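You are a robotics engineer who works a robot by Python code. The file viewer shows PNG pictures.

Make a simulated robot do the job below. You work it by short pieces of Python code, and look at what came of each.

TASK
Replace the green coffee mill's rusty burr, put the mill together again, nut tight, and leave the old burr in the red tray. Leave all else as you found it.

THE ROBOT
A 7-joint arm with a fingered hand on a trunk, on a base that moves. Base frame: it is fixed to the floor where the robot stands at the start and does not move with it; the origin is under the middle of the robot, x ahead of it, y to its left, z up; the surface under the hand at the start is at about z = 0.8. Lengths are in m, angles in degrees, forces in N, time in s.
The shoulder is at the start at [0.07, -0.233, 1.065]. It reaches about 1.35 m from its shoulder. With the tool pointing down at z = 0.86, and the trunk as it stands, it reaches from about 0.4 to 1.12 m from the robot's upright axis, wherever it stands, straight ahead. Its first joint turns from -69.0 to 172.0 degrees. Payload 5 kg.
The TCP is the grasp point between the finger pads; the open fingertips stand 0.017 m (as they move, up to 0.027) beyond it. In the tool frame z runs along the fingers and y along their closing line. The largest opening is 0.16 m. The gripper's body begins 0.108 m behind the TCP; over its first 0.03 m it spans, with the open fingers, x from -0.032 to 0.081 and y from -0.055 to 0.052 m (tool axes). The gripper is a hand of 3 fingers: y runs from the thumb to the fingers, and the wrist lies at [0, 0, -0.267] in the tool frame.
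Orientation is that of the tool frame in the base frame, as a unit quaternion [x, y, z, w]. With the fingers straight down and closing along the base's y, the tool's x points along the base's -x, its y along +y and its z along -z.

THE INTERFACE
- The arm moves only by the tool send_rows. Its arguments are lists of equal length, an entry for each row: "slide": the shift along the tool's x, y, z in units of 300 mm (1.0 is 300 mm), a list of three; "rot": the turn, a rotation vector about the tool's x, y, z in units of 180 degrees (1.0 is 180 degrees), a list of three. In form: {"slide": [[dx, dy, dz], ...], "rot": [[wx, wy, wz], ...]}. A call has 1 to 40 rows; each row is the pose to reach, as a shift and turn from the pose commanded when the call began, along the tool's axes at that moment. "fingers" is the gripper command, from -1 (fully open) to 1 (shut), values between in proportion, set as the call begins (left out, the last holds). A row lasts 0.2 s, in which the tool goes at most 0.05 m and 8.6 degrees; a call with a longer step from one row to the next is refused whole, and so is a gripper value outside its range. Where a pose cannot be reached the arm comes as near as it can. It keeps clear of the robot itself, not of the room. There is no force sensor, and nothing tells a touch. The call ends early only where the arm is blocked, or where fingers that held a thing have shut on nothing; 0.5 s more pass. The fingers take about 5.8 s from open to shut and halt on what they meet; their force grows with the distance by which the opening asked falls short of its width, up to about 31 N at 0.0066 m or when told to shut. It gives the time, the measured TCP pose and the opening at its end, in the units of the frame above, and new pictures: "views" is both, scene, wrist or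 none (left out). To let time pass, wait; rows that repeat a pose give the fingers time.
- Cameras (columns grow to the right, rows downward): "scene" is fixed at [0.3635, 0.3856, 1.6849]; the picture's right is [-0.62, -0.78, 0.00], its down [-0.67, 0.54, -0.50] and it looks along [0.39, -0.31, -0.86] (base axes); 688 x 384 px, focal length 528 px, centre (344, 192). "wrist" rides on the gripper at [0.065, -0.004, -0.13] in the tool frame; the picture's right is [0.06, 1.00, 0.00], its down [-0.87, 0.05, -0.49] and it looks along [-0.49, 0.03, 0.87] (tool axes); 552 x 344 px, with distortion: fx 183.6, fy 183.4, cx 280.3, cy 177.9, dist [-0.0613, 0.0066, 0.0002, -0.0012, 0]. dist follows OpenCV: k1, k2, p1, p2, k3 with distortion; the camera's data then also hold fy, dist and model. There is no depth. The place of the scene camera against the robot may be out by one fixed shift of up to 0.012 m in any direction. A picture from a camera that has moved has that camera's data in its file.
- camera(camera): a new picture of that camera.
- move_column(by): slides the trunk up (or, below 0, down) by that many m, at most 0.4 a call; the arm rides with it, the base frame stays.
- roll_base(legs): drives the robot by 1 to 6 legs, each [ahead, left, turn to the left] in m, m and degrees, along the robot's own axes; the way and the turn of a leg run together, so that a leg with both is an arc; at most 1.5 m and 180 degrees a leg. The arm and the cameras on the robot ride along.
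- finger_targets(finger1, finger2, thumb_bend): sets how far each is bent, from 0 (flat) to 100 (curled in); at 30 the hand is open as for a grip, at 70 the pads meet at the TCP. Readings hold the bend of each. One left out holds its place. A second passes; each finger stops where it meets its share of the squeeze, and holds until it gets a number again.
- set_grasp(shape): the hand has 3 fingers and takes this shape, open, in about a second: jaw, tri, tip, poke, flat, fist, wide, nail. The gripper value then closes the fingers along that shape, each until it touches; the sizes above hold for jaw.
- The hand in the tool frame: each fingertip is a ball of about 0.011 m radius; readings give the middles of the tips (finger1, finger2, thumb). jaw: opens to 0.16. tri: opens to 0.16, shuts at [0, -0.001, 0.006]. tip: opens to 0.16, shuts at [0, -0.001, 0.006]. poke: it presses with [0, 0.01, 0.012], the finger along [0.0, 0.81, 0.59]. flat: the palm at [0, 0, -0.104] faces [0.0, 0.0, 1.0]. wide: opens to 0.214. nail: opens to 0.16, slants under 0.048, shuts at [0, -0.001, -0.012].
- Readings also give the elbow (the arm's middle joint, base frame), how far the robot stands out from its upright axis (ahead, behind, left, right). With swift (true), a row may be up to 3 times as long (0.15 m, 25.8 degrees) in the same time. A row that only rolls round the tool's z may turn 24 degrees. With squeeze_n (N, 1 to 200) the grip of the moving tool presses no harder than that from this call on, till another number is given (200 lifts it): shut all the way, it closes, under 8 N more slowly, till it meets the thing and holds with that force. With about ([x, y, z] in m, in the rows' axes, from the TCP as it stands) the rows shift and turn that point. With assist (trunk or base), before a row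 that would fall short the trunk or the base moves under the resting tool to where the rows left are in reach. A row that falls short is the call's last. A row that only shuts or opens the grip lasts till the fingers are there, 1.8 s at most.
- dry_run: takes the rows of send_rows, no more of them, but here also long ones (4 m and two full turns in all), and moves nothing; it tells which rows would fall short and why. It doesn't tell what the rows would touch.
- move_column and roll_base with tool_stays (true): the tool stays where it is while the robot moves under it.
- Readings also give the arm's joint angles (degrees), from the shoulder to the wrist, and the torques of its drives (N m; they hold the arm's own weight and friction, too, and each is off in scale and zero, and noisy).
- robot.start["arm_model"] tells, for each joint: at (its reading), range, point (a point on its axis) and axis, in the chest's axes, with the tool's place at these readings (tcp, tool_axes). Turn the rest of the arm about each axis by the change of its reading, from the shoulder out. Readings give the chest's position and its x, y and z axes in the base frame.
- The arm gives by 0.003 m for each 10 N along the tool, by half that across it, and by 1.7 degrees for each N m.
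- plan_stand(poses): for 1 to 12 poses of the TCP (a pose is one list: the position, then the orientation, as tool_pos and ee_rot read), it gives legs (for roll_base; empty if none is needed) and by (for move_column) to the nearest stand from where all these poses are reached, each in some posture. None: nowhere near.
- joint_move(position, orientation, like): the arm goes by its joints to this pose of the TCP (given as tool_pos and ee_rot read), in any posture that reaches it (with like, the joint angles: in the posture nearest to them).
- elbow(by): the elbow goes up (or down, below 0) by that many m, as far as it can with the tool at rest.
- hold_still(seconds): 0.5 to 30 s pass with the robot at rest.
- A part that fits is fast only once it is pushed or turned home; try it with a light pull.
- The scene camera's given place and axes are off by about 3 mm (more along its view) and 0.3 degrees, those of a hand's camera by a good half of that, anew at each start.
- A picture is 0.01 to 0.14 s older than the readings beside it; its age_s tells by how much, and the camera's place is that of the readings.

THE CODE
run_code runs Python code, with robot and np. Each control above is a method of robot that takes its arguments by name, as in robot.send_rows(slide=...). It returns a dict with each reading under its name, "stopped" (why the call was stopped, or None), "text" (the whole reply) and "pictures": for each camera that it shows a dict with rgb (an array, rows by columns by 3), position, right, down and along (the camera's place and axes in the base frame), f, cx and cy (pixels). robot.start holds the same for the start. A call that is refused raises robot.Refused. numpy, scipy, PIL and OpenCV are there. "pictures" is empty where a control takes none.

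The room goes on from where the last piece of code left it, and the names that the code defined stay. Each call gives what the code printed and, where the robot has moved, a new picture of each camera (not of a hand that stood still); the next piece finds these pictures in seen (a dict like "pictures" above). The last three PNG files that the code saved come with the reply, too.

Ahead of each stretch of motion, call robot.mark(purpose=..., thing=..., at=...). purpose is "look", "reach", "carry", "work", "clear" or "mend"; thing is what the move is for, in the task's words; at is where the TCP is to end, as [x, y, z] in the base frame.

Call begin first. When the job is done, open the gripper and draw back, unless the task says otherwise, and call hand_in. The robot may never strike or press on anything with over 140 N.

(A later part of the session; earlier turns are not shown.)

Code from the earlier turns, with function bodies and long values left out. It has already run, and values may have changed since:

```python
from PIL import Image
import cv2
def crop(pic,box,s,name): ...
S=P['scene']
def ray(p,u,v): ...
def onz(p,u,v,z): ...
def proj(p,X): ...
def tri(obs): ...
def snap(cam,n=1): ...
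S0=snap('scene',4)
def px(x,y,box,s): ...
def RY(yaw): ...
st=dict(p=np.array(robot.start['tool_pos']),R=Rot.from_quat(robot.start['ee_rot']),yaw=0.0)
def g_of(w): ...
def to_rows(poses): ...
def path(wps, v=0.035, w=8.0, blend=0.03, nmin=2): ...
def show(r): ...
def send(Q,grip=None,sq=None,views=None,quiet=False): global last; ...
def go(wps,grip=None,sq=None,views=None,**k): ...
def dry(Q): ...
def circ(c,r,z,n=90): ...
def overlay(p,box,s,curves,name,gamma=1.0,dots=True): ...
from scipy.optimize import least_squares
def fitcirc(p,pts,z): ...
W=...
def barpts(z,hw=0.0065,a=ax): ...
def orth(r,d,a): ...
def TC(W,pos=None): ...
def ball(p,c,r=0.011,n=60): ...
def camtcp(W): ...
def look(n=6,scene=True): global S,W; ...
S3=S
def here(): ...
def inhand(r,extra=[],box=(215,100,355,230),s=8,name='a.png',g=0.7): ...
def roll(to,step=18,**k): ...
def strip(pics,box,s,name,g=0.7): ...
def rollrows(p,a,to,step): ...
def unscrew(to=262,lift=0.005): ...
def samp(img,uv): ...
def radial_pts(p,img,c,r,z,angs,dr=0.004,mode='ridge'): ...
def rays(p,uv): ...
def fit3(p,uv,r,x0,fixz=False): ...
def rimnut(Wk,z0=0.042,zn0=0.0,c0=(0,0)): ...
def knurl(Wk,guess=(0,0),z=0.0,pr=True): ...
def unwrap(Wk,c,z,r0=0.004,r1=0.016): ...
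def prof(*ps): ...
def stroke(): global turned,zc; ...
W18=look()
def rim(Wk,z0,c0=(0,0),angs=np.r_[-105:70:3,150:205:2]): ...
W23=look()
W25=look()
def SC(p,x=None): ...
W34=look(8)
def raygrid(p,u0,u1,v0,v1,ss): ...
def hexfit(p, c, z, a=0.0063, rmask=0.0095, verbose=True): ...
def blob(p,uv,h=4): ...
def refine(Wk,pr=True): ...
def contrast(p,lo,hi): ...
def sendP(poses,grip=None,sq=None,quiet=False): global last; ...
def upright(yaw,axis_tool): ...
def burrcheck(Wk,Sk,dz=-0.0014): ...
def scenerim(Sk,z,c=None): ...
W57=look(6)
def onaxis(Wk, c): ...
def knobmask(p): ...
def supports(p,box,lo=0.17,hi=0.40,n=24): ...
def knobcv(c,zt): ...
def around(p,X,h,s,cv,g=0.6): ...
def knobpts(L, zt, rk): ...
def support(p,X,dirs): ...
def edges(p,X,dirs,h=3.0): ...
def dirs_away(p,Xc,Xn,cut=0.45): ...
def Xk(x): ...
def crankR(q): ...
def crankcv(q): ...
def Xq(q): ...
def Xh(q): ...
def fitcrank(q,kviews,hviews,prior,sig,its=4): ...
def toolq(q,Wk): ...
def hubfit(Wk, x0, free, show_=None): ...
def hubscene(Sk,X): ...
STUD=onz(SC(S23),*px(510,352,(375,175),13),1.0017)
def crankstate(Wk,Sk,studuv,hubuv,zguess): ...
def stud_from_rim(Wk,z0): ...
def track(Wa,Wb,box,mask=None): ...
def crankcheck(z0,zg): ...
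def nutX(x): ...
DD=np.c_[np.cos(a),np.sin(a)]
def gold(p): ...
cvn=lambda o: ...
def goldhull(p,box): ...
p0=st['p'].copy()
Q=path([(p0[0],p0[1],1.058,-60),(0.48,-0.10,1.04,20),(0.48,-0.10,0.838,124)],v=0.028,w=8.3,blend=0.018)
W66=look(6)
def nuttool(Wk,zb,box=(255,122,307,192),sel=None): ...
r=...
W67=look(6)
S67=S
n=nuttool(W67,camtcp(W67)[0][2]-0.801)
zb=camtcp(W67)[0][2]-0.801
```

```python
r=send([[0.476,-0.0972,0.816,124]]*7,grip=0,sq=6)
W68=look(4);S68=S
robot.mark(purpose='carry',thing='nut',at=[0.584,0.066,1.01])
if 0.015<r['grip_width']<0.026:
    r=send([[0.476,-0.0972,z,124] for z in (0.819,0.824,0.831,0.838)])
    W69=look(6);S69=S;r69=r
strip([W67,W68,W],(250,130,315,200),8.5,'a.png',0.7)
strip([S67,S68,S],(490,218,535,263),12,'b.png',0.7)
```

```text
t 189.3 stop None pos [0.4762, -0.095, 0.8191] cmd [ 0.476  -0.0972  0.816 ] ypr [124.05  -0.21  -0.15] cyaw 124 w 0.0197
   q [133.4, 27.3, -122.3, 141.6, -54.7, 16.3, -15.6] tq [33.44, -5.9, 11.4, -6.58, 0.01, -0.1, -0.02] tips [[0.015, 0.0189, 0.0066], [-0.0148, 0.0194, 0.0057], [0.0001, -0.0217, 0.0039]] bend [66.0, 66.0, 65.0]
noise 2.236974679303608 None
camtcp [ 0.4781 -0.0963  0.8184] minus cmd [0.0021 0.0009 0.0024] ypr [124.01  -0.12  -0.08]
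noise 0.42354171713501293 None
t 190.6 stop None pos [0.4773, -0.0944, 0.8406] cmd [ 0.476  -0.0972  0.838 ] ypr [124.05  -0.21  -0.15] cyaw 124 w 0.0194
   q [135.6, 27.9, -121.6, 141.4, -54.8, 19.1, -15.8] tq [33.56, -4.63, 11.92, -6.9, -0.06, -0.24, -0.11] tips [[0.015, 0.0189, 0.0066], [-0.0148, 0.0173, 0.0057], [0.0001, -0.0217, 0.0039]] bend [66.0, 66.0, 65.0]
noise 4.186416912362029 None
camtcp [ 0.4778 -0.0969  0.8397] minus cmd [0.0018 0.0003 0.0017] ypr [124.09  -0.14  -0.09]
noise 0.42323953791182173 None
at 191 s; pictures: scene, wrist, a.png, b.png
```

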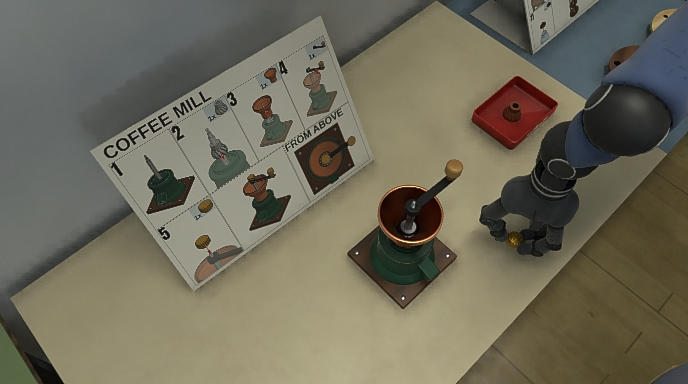

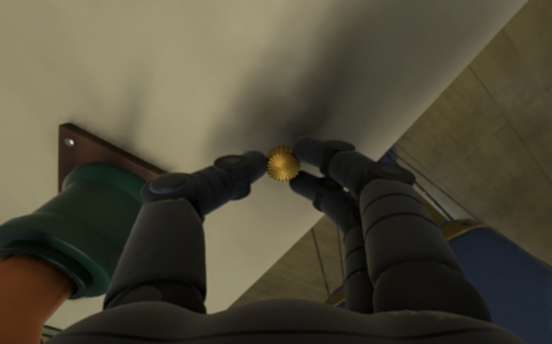

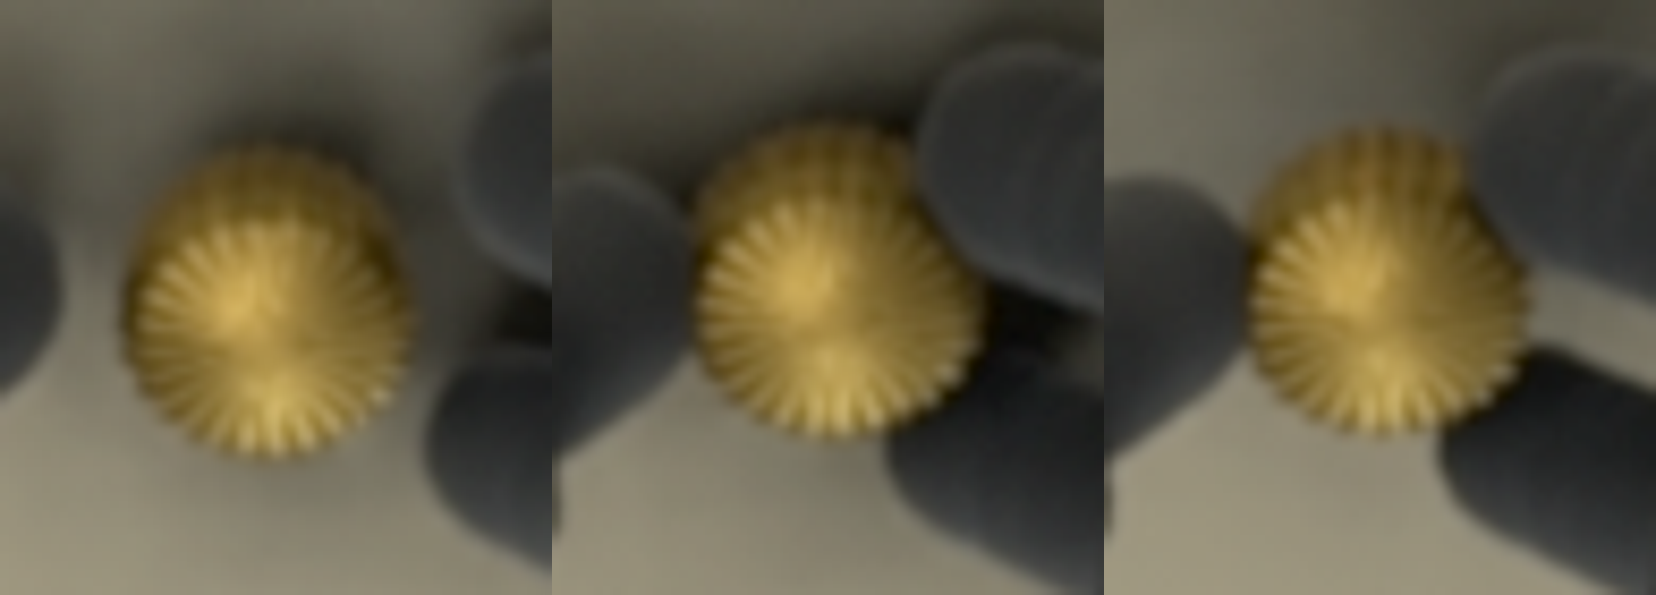

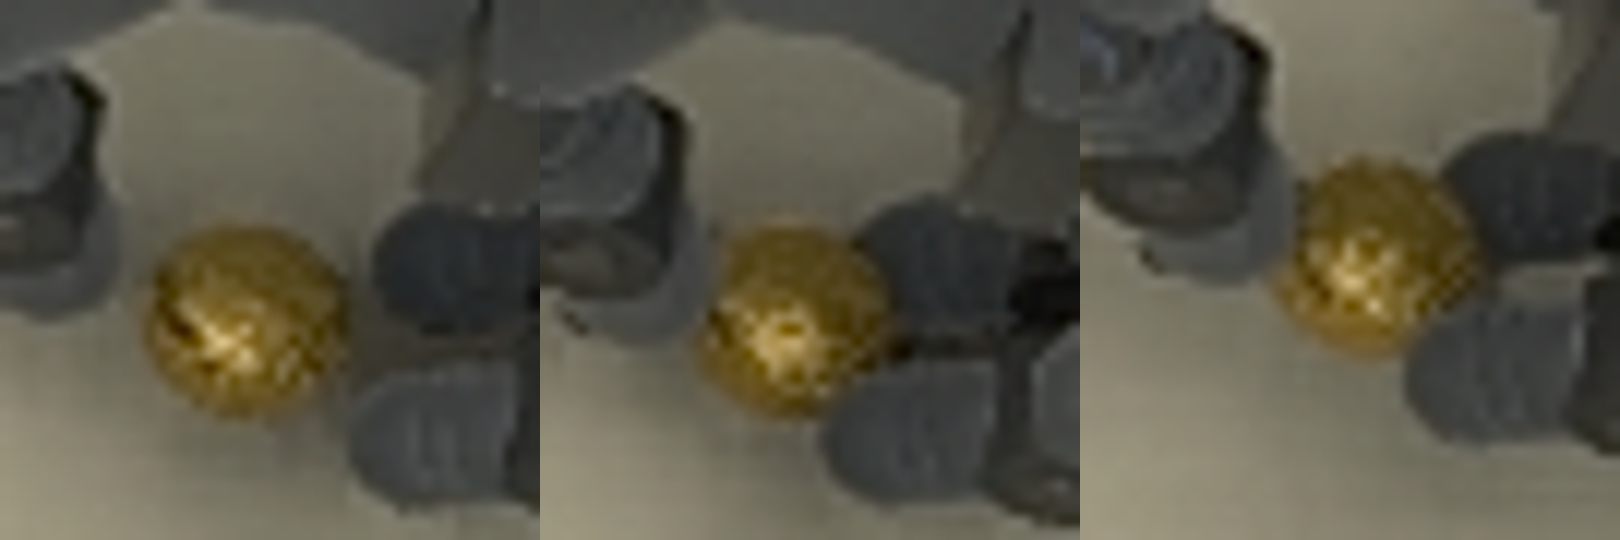

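```python
Q=path([(0.478,-0.095,1.05,124),(0.586,0.067,1.062,124),(0.586,0.067,1.035,124)],v=0.026,blend=0.022)+[[0.586,0.067,z,124] for z in (1.030,1.027)]
r=send(Q)
W70=look(8);S70=S;r70=r
c=rim(W70,0.065,(0,0),np.r_[-105:70:3,150:230:2])
V70=dict(W70);p,R=camtcp(W70);RIMW=np.array([0.5854,0.0669,0.964])
V70['position']=W70['position']+RIMW-(p+R.apply(c));print(camtcp(V70)[0])
z=camtcp(V70)[0][2]
cv=[circ(STUD,0.0137,z-0.0045),circ(STUD,0.0137,z-0.0175),circ(STUD,0.0125,0.922)]
overlay(V70,(252,112,312,192),14,cv,'a.png',0.6)
overlay(SC(S70),(394,176,436,226),22,cv,'b.png',0.6)
strip([W68,W69,W70],(250,130,315,200),8.5,'c.png',0.7)
```

```text
t 195.3 stop None pos [0.5873, 0.0679, 1.0284] cmd [0.586 0.067 1.027] ypr [124.05  -0.21  -0.15] cyaw 124 w 0.0194
   q [143.5, 13.6, -114.4, 113.5, -58.5, 43.2, -23.0] tq [35.97, 4.11, 12.37, -13.92, 0.13, -0.23, 0.02] tips [[0.015, 0.0189, 0.0066], [-0.0148, 0.0173, 0.0057], [0.0001, -0.0217, 0.0039]] bend [66.0, 66.0, 65.0]
noise 3.2085563417514966 None
camtcp [0.5877 0.0664 1.0294] minus cmd [ 0.0017 -0.0006  0.0024] ypr [123.96  -0.24  -0.12]
noise 0.42304208050710596 None
rim [ 0.2663  0.5791 65.3485] 0.1 97 world [0.5873 0.0661 0.964 ] cmdframe [0.5857 0.0665 0.9617]
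[0.5858 0.0671 1.0294]
at 195 s; pictures: scene, wrist, a.png, b.png, c.png
```

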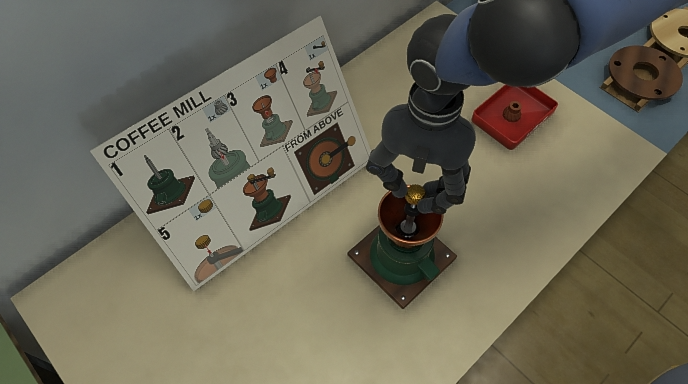

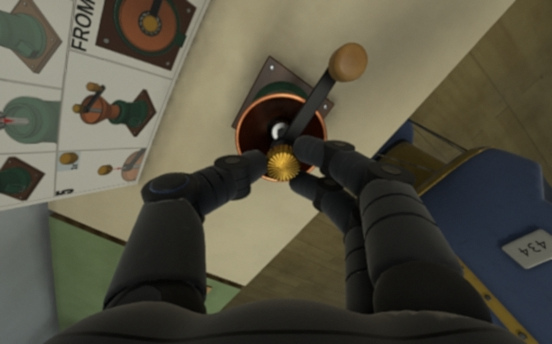

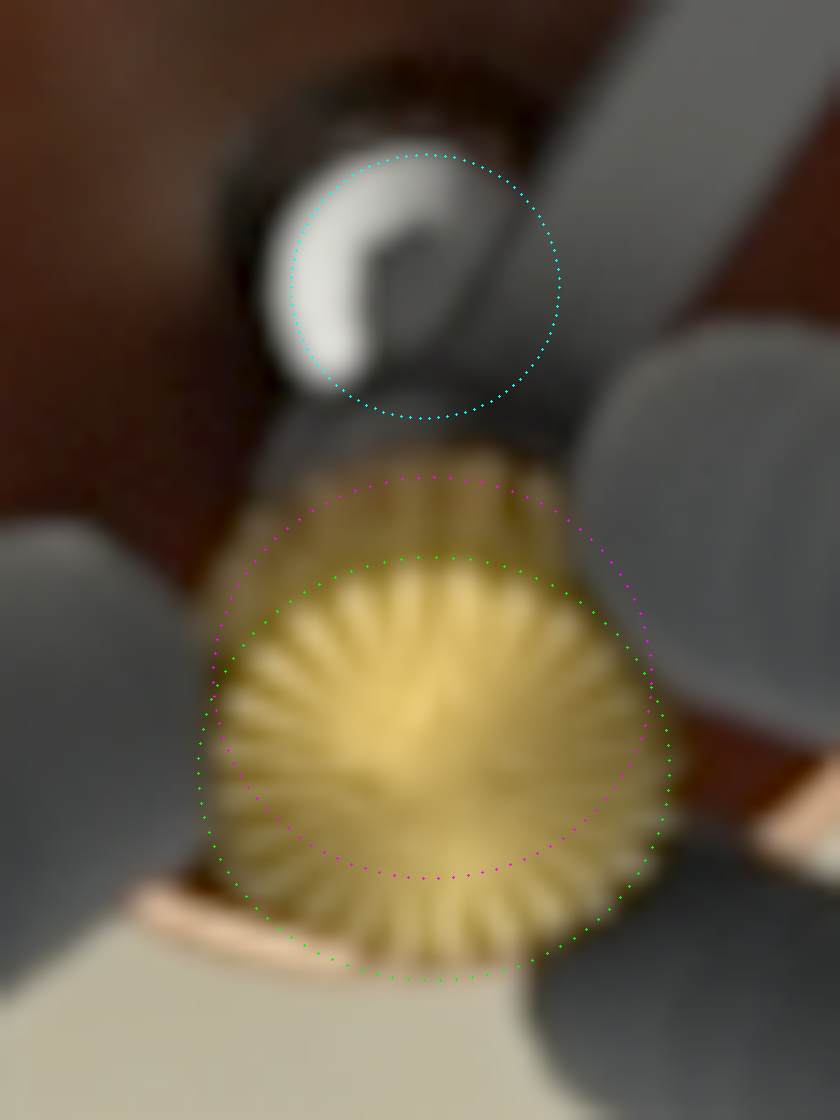

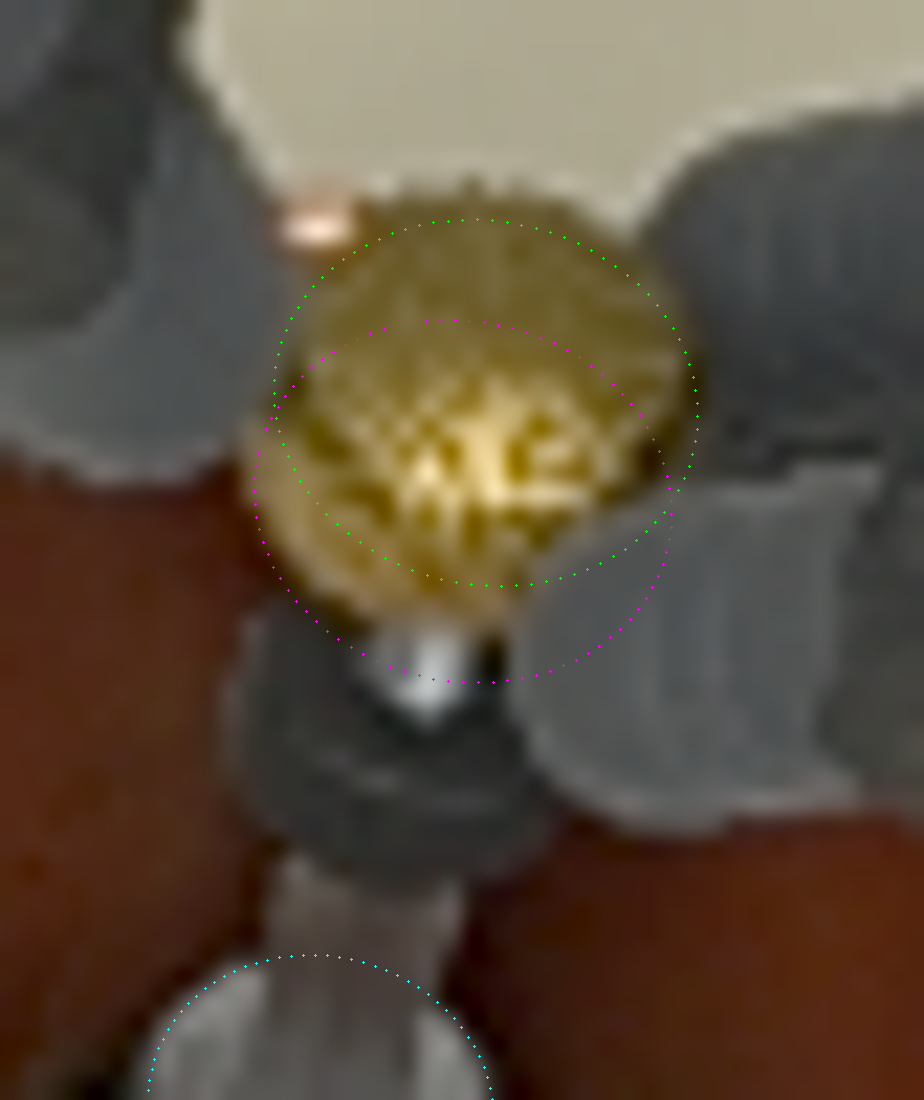

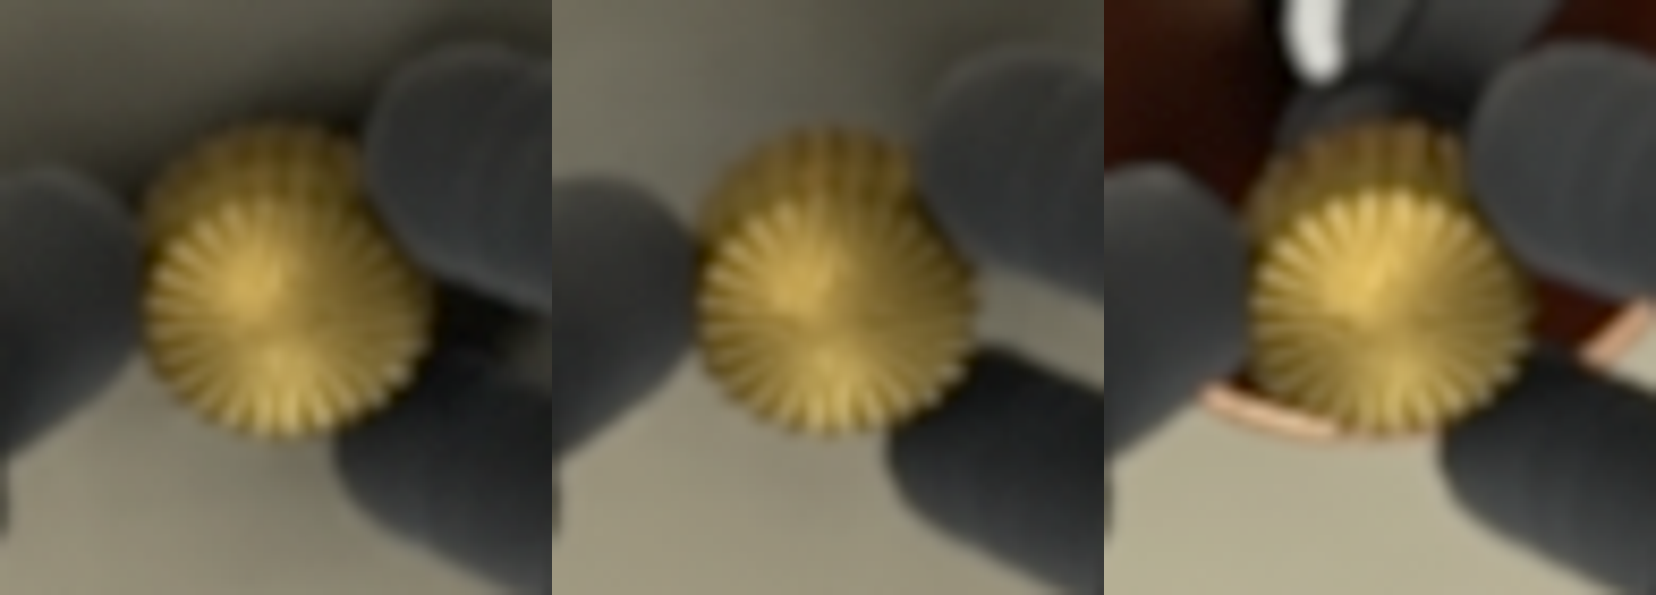

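```python
r=send([[0.5855,0.0677,1.024,124],[0.585,0.0682,1.0205,124],[0.585,0.0682,1.0185,124]])
def nutcheck(z0):
    c=rim(W,z0,(0,0),np.r_[-105:70:3,150:230:2])
    V=dict(W);p,R=camtcp(W)
    V['position']=W['position']+RIMW-(p+R.apply(c));print('tcp',camtcp(V)[0],'axis in tool',toolq(np.r_[STUD[:2],camtcp(V)[0][2]-0.01],V)*1e3)
    z=camtcp(V)[0][2]+0.001
    cv=[circ(STUD,0.0137,z-0.0045),circ(STUD,0.0137,z-0.0175)]
    overlay(V,(252,122,312,192),14,cv,'a.png',0.6)
    overlay(SC(S),(394,180,436,226),21,cv,'b.png',0.6);return V
W71=look(8);S71=S;V71=nutcheck(0.056)
```

```text
t 196.0 stop None pos [0.5859, 0.0687, 1.0205] cmd [0.585  0.0682 1.0185] ypr [124.05  -0.21  -0.15] cyaw 124 w 0.0194
   q [143.0, 13.5, -114.2, 114.1, -58.3, 42.4, -22.4] tq [35.56, 5.34, 12.51, -13.39, 0.14, -0.28, 0.05] tips [[0.015, 0.0189, 0.0066], [-0.0148, 0.0173, 0.0057], [0.0001, -0.0217, 0.0039]] bend [66.0, 66.0, 65.0]
noise 2.201150745178109 None
camtcp [0.5853 0.0681 1.0199] minus cmd [ 0.0003 -0.0001  0.0014] ypr [124.03  -0.12  -0.12]
noise 0.4238716539486434 None
rim [ 2.6944 -0.3856 57.2752] 0.11 99 world [0.5871 0.0663 0.9627] cmdframe [0.5868 0.0662 0.9612]
tcp [0.5835 0.0687 1.0213] axis in tool [1.9648 0.8882 9.994 ]
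at 196 s; pictures: scene, wrist, a.png, b.png
```

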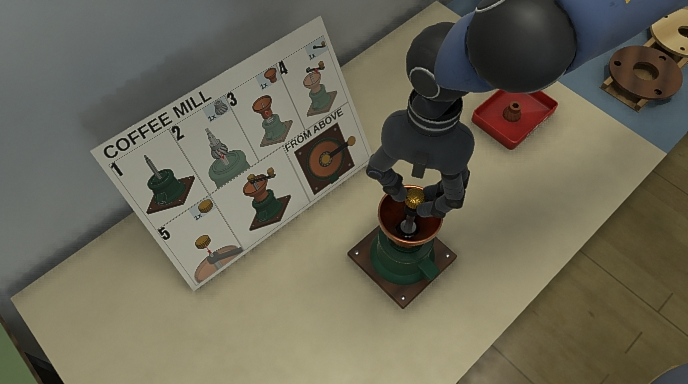

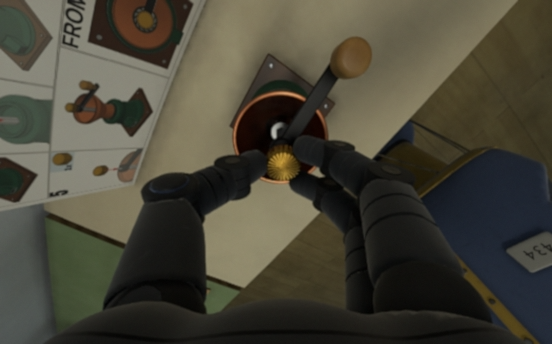

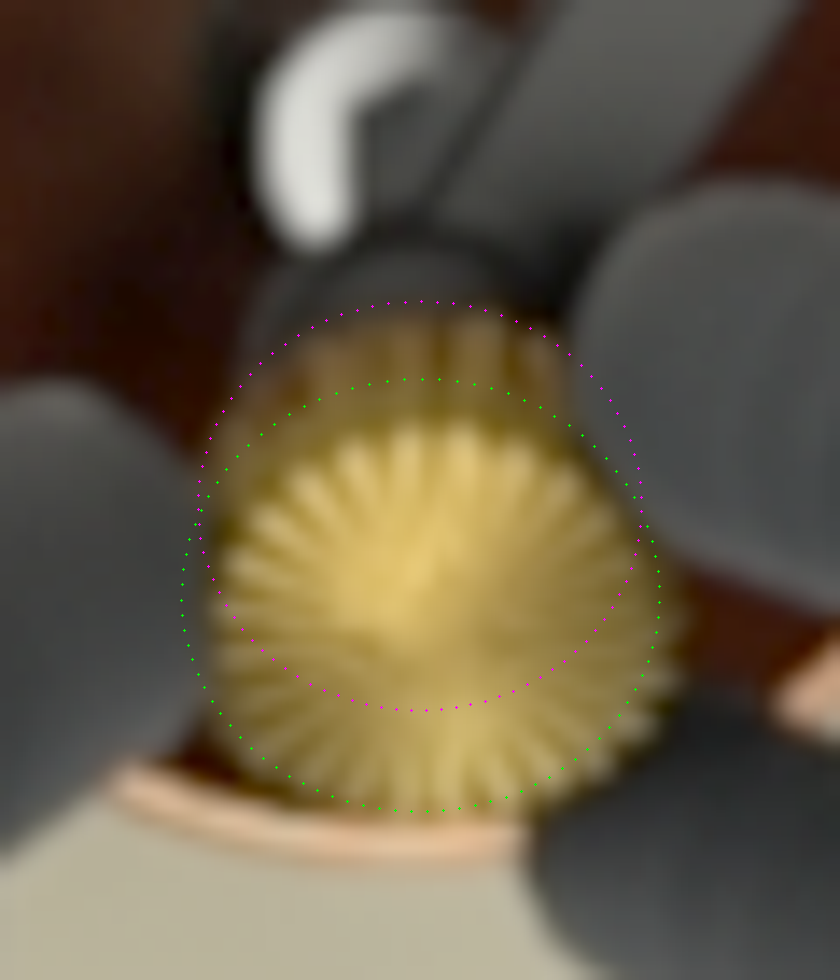

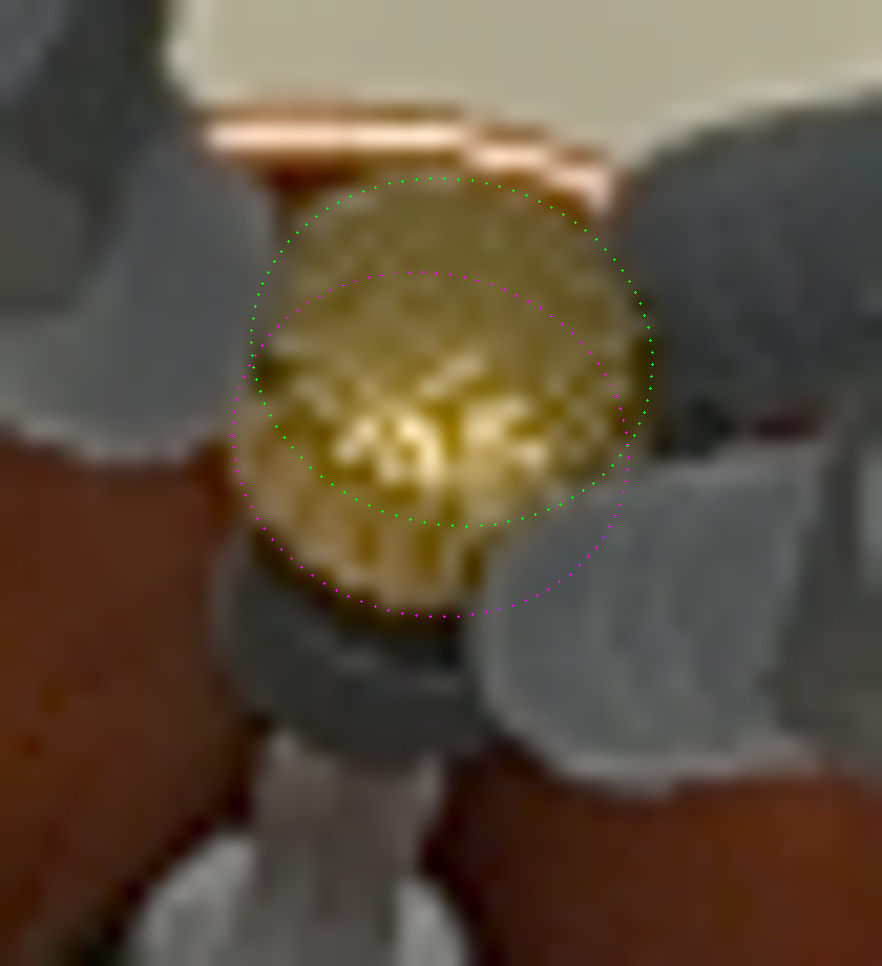

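```python
print(st)
look(3)
nutcheck(0.057)
```

```text
{'p': array([0.585 , 0.0682, 1.0185]), 'R': Rotation.from_matrix(array([[ 0.5592, -0.829 ,  0.    ],
                            [-0.829 , -0.5592,  0.    ],
                            [-0.    ,  0.    , -1.    ]])), 'yaw': 124}
noise 2.349093587384397 None
camtcp [0.5853 0.0681 1.0199] minus cmd [ 0.0003 -0.0001  0.0014] ypr [124.03  -0.12  -0.12]
noise 0.42411516371931524 None
rim [ 2.7015 -0.3757 57.229 ] 0.11 98 world [0.5871 0.0662 0.9627] cmdframe [0.5868 0.0662 0.9613]
tcp [0.5835 0.0688 1.0212] axis in tool [1.972  0.8982 9.994 ]
at 196 s; pictures: a.png, b.png
```

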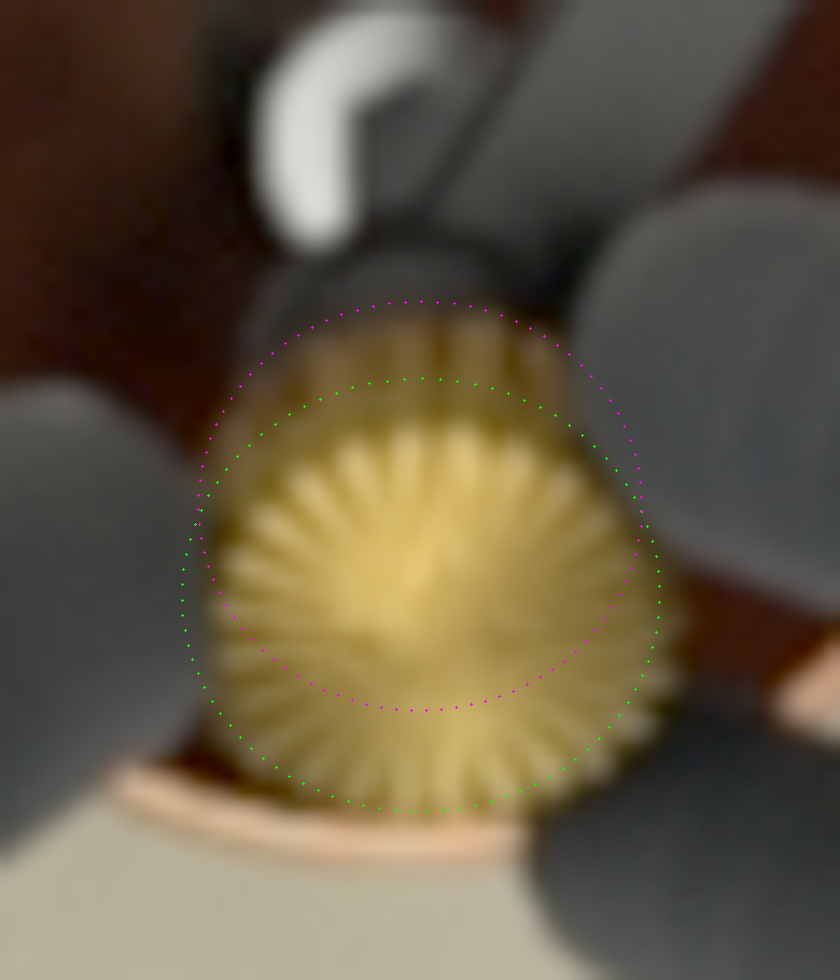

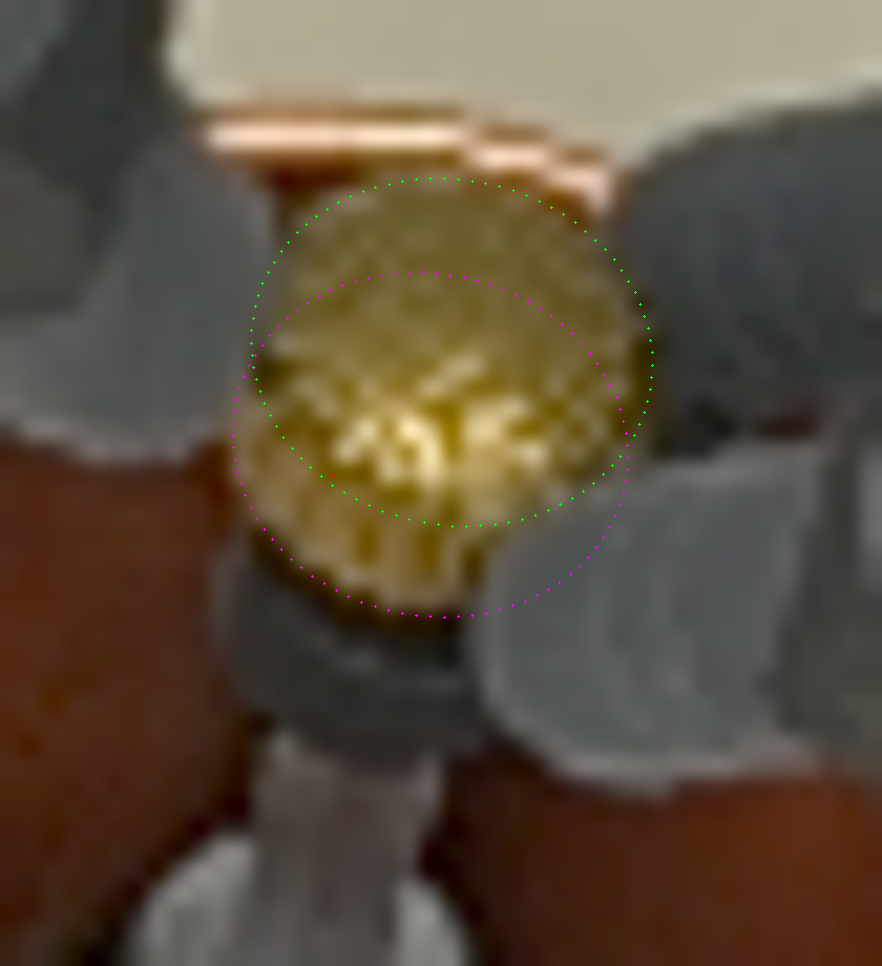

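```python
W70,S70=W,S
robot.mark(purpose='carry',thing='nut',at=[0.585,0.068,1.007])
r=go([(0.585,0.068,1.0095,124)],v=0.002)
look(4)
nutcheck(0.048)
strip([W70,W],(235,90,330,205),6,'c.png')
```

```text
t 197.6 stop None pos [0.5856, 0.0704, 1.0119] cmd [0.585  0.068  1.0095] ypr [123.95  -0.21  -0.15] cyaw 124.0 w 0.0197
   q [142.7, 13.3, -114.7, 114.6, -57.3, 41.6, -21.6] tq [35.08, 2.76, 14.04, -12.89, 0.86, 0.0, 0.07] tips [[0.015, 0.0189, 0.0066], [-0.0148, 0.0173, 0.0057], [0.0003, -0.0219, 0.0054]] bend [66.0, 67.0, 65.0]
noise 3.96839501757694 None
camtcp [0.585  0.0675 1.0114] minus cmd [-0.     -0.0005  0.0019] ypr [124.01  -0.05  -0.16]
noise 0.42376567042151164 None
rim [ 2.9118 -0.2034 48.0383] 0.1 99 world [0.5868 0.0654 0.9633] cmdframe [0.5868 0.0657 0.9615]
tcp [0.5835 0.0691 1.012 ] axis in tool [2.2475 1.0653 9.9951]
at 198 s; pictures: scene, wrist, a.png, b.png, c.png
```

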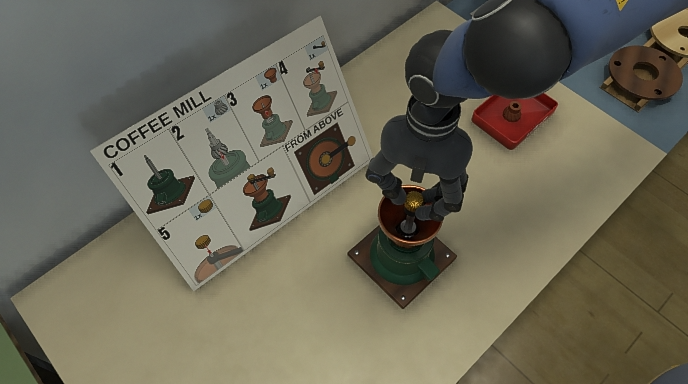

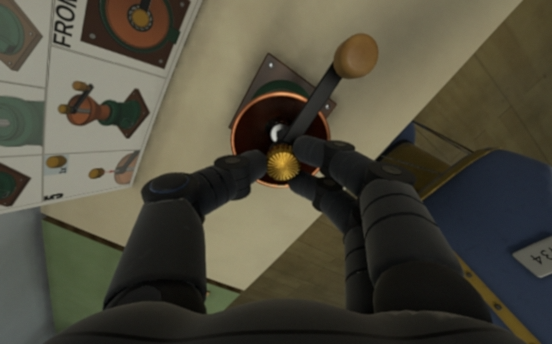

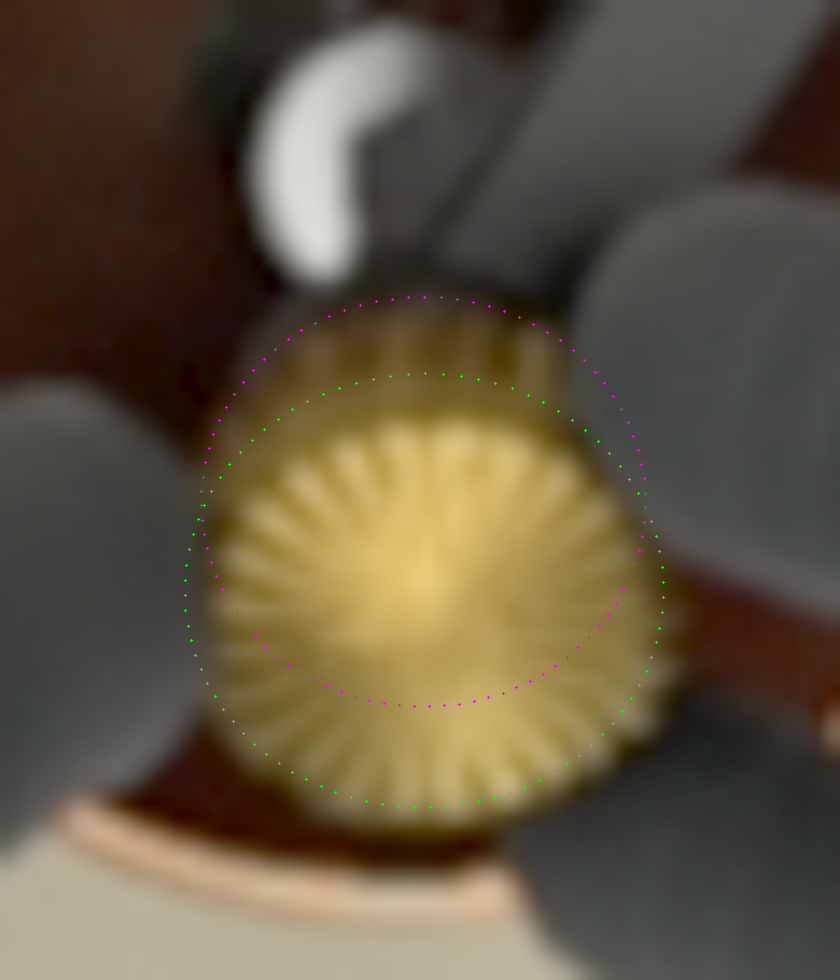

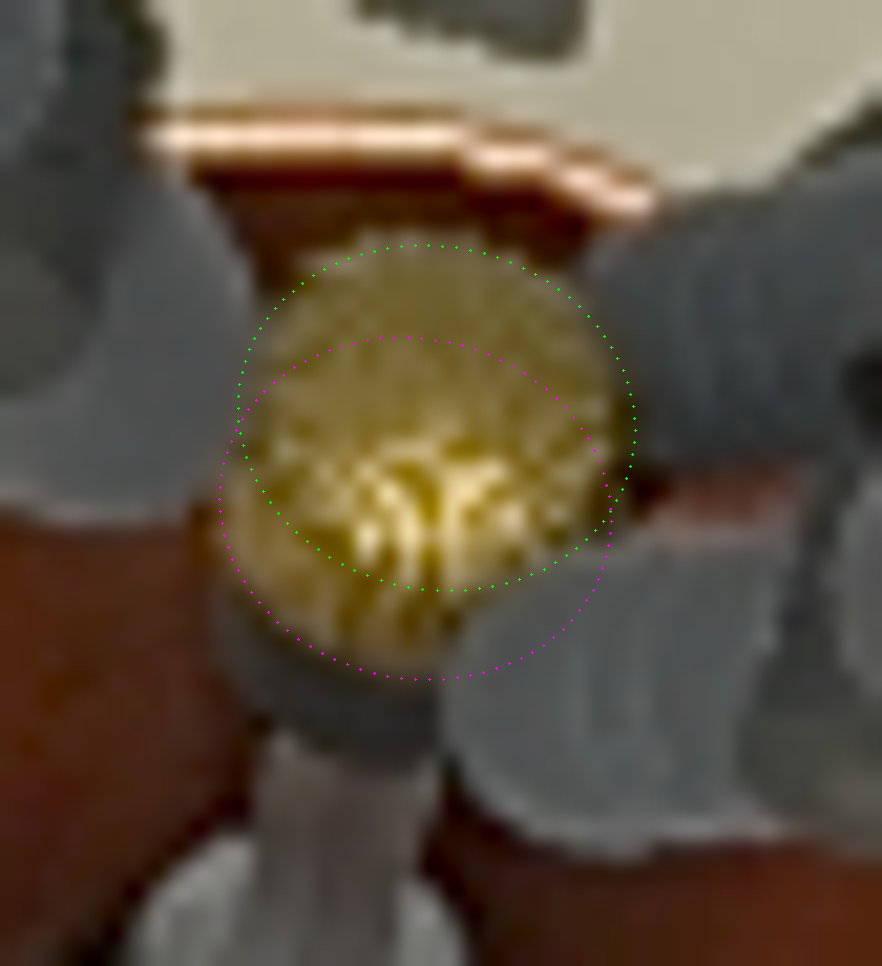

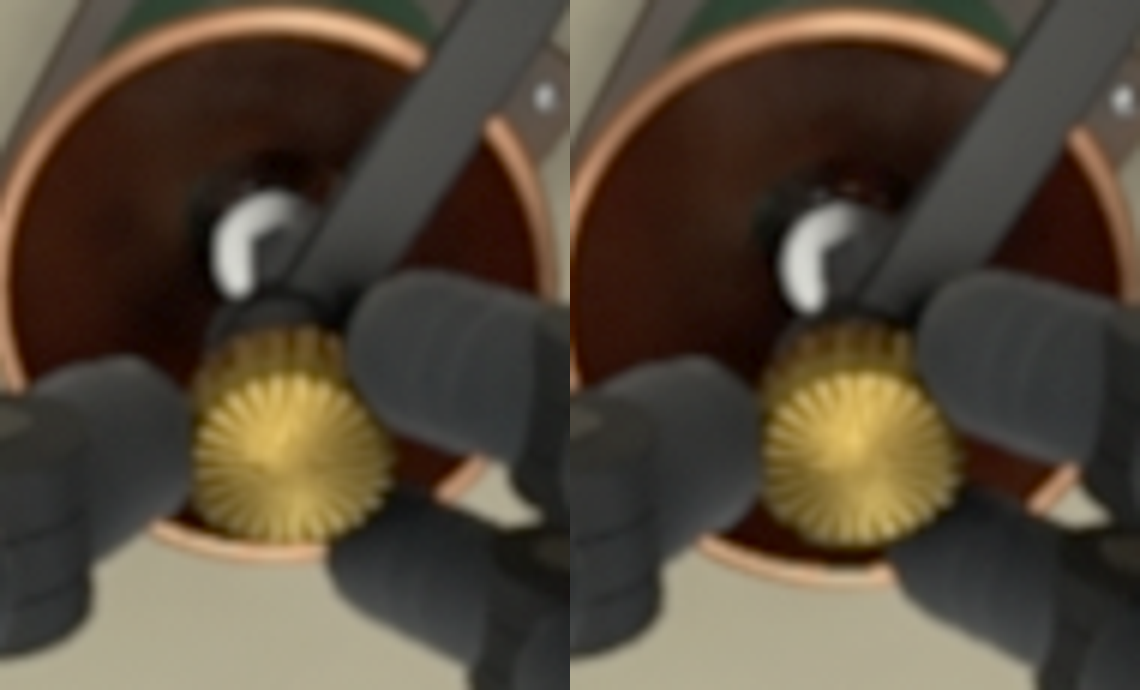

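```python
W71,S71=W,S
robot.mark(purpose='work',thing='nut',at=[0.584,0.065,1.006])
off=np.array([0.0012,0.001,0])
c0=st['p']+RY(124).apply(off); c1=np.array([0.5842,0.0664,0])
n=24;sp=np.ones(n);sp[0]=0.3;sp[1]=0.7;sp[-1]=0.6
fs=np.cumsum(sp)/sp.sum()
Q=[]
for i,f in enumerate(fs):
    y=124+(-62-124)*f
    c=c0+(c1-c0)*f
    p=c-RY(y).apply(off)
    p[2]=1.0095-0.003*min(1,(i+1)/4)-0.0005*f
    Q.append(list(p)+[y])
r=send(Q)
look(4)
nutcheck(0.045)
prof(S0,S3,S71,S)
strip([S0,S3,S71,S],(395,180,435,240),9,'c.png')
```

```text
t 203.0 stop None pos [0.5849, 0.0654, 1.0083] cmd [0.5839 0.0649 1.006 ] ypr [-62.01   0.1   -0.06] cyaw -62.0 w 0.0209
   q [135.0, 16.0, -105.3, 114.2, -69.4, 38.2, 161.4] tq [35.66, 2.36, 13.3, -11.43, 0.12, -0.18, 0.07] tips [[0.015, 0.0189, 0.0066], [-0.0154, 0.0171, 0.0048], [0.0005, -0.021, 0.0037]] bend [66.0, 67.0, 65.0]
noise 3.9006383946307115 None
camtcp [0.5837 0.0646 1.01  ] minus cmd [-0.0002 -0.0003  0.004 ] ypr [-62.16   0.13  -0.07]
noise 0.42382370901970284 None
rim [ 1.5437  2.6126 44.6913] 0.1 99 world [0.5852 0.0672 0.9654] cmdframe [0.5855 0.0675 0.9613]
tcp [0.5839 0.0643 1.0087] axis in tool [ 2.1018  1.136  10.0034]
[120. 114.  94.  96.  82.  69.  59.  48.  36.  18.   8.   6.  10.  17.
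  22.]
[ 94. 104. 100.  84.  70.  62.  56.  49.  36.  17.   5.   3.   7.  13.
  17.]
[102.  95.  73.  60.  52.  44.  37.  23.  10.   3.   2.   3.   6.   8.
  10.]
[102.  96.  74.  62.  52.  50.  44.  30.  13.   4.   2.   4.   6.  10.
  10.]
at 203 s; pictures: scene, wrist, a.png, b.png, c.png
```

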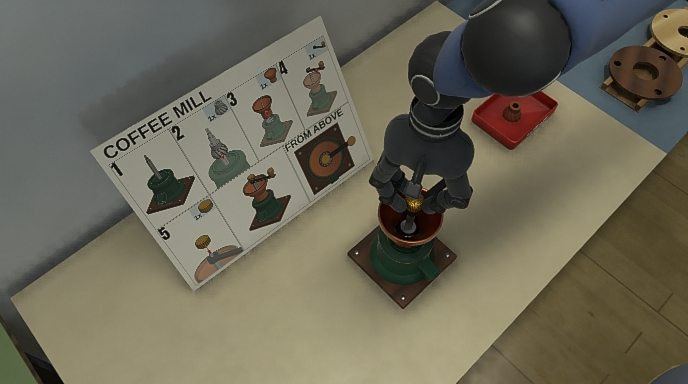

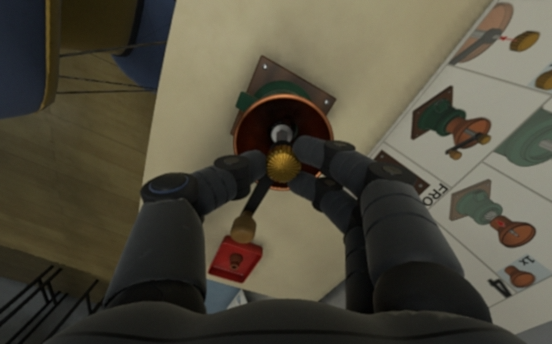

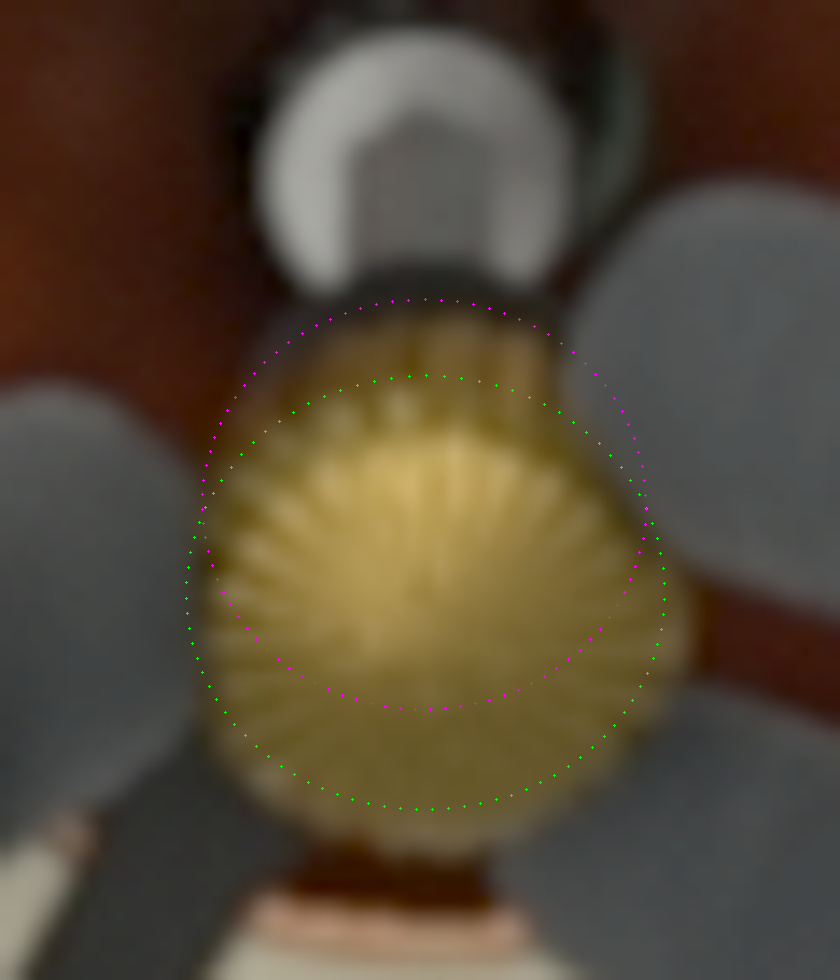

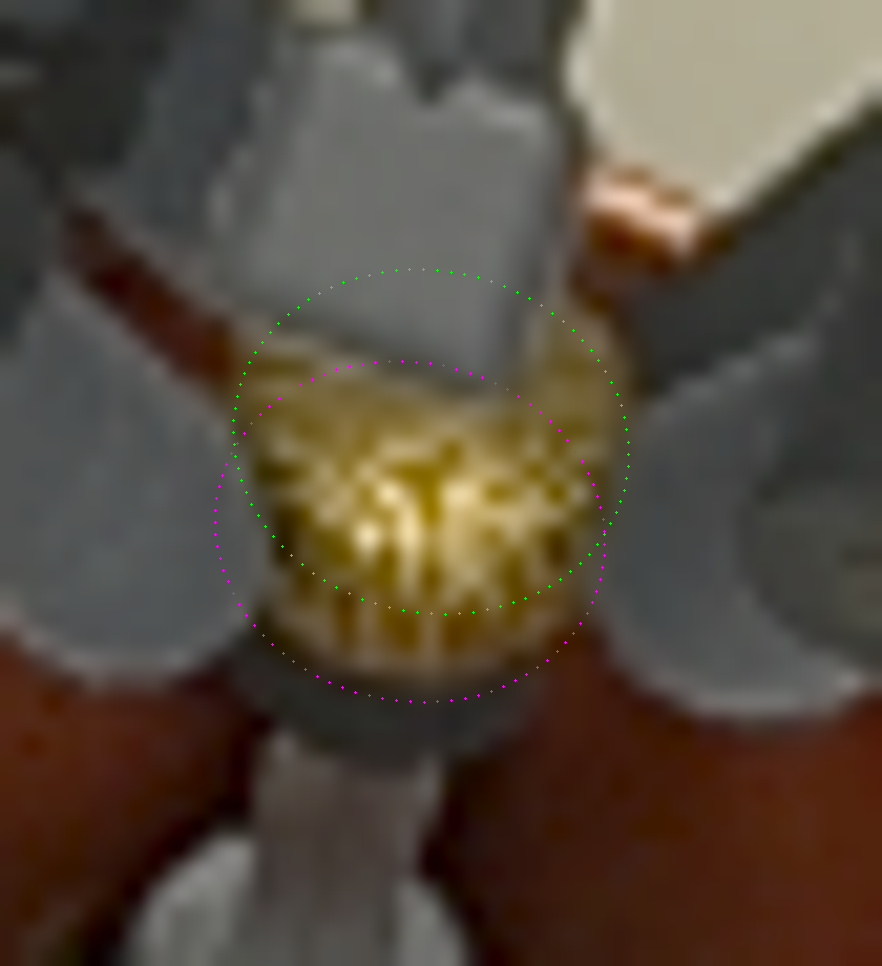

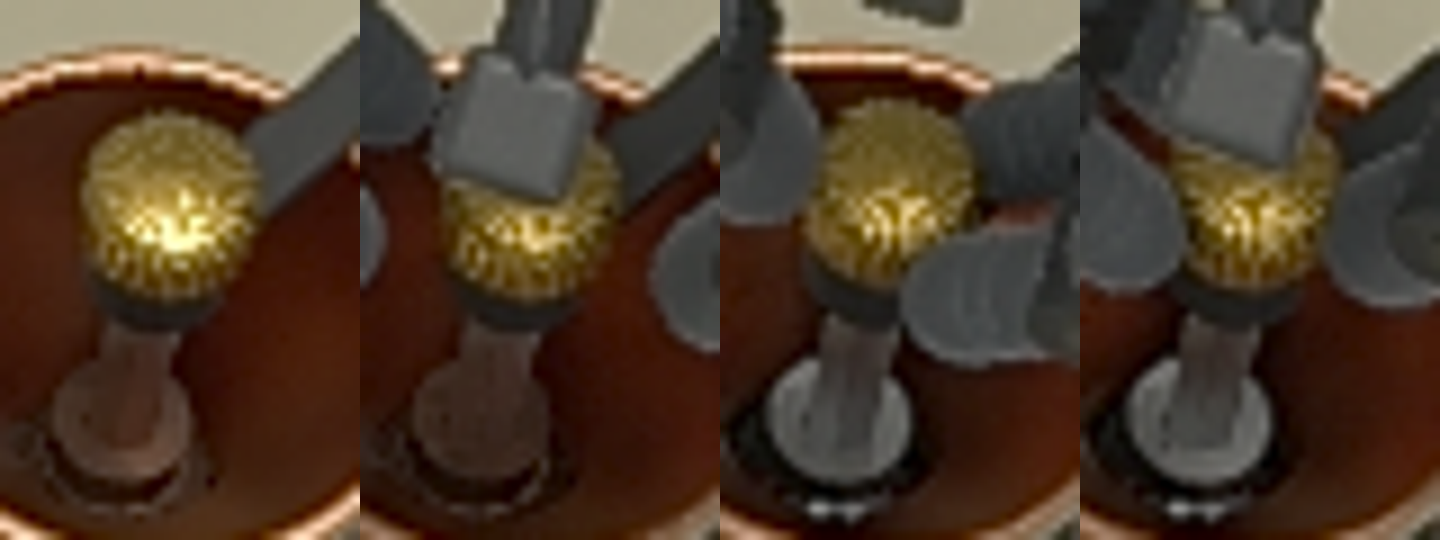

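```python
W72,S72=W,S
robot.mark(purpose='work',thing='nut',at=[0.584,0.0663,1.004])
r=send([here()],grip=0.040)
r=send([[0.584,0.0657,1.005,-58],[0.584,0.0663,1.0035,-50]],quiet=True)
r=roll(262,23)
look(4)
nutcheck(0.042)
prof(S0,S3,S72,S)
strip([S0,S3,S72,S],(395,180,435,240),9,'c.png')
```

```text
t 204.3 stop None pos [0.5842, 0.0655, 1.0078] cmd [0.5839 0.0649 1.006 ] ypr [-62.01   0.1   -0.06] cyaw -62.0 w 0.0408
   q [134.9, 16.0, -105.3, 114.2, -69.4, 38.2, 161.4] tq [38.83, 2.23, 14.21, -12.4, 0.1, -0.19, -0.01] tips [[0.0149, 0.0303, 0.0066], [-0.0144, 0.0305, 0.006], [0.0002, -0.0325, 0.0053]] bend [60.0, 60.0, 60.0]
t 208.7 stop None pos [0.5868, 0.0677, 1.0061] cmd [0.584  0.0663 1.0035] ypr [-97.7    0.32  -0.02] cyaw 262.0 w 0.0408
   q [156.4, 5.0, -133.6, 116.5, -29.6, 45.7, -151.6] tq [30.91, 8.25, 7.6, -15.37, 0.13, -0.27, 0.02] tips [[0.0149, 0.0303, 0.0066], [-0.0144, 0.0305, 0.006], [0.0002, -0.0325, 0.0053]] bend [60.0, 60.0, 60.0]
noise 1.633884086291652 None
camtcp [0.5872 0.0666 1.0059] minus cmd [0.0032 0.0003 0.0024] ypr [-97.59   0.4   -0.03]
noise 0.4240123344638243 None
rim [ 1.088  -0.1033 41.4805] 0.09 99 world [0.5873 0.068  0.9644] cmdframe [0.584  0.0674 0.962 ]
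tcp [0.5853 0.0655 1.0055] axis in tool [ 0.8657 -1.5627 10.007 ]
[120. 114.  94.  96.  82.  69.  59.  48.  36.  18.   8.   6.  10.  17.
  22.]
[ 94. 104. 100.  84.  70.  62.  56.  49.  36.  17.   5.   3.   7.  13.
  17.]
[102.  96.  74.  62.  52.  50.  44.  30.  13.   4.   2.   4.   6.  10.
  10.]
[100.  94.  75.  63.  51.  46.  41.  27.  12.   3.   2.   3.   6.  10.
  12.]
at 209 s; pictures: scene, wrist, a.png, b.png, c.png
```

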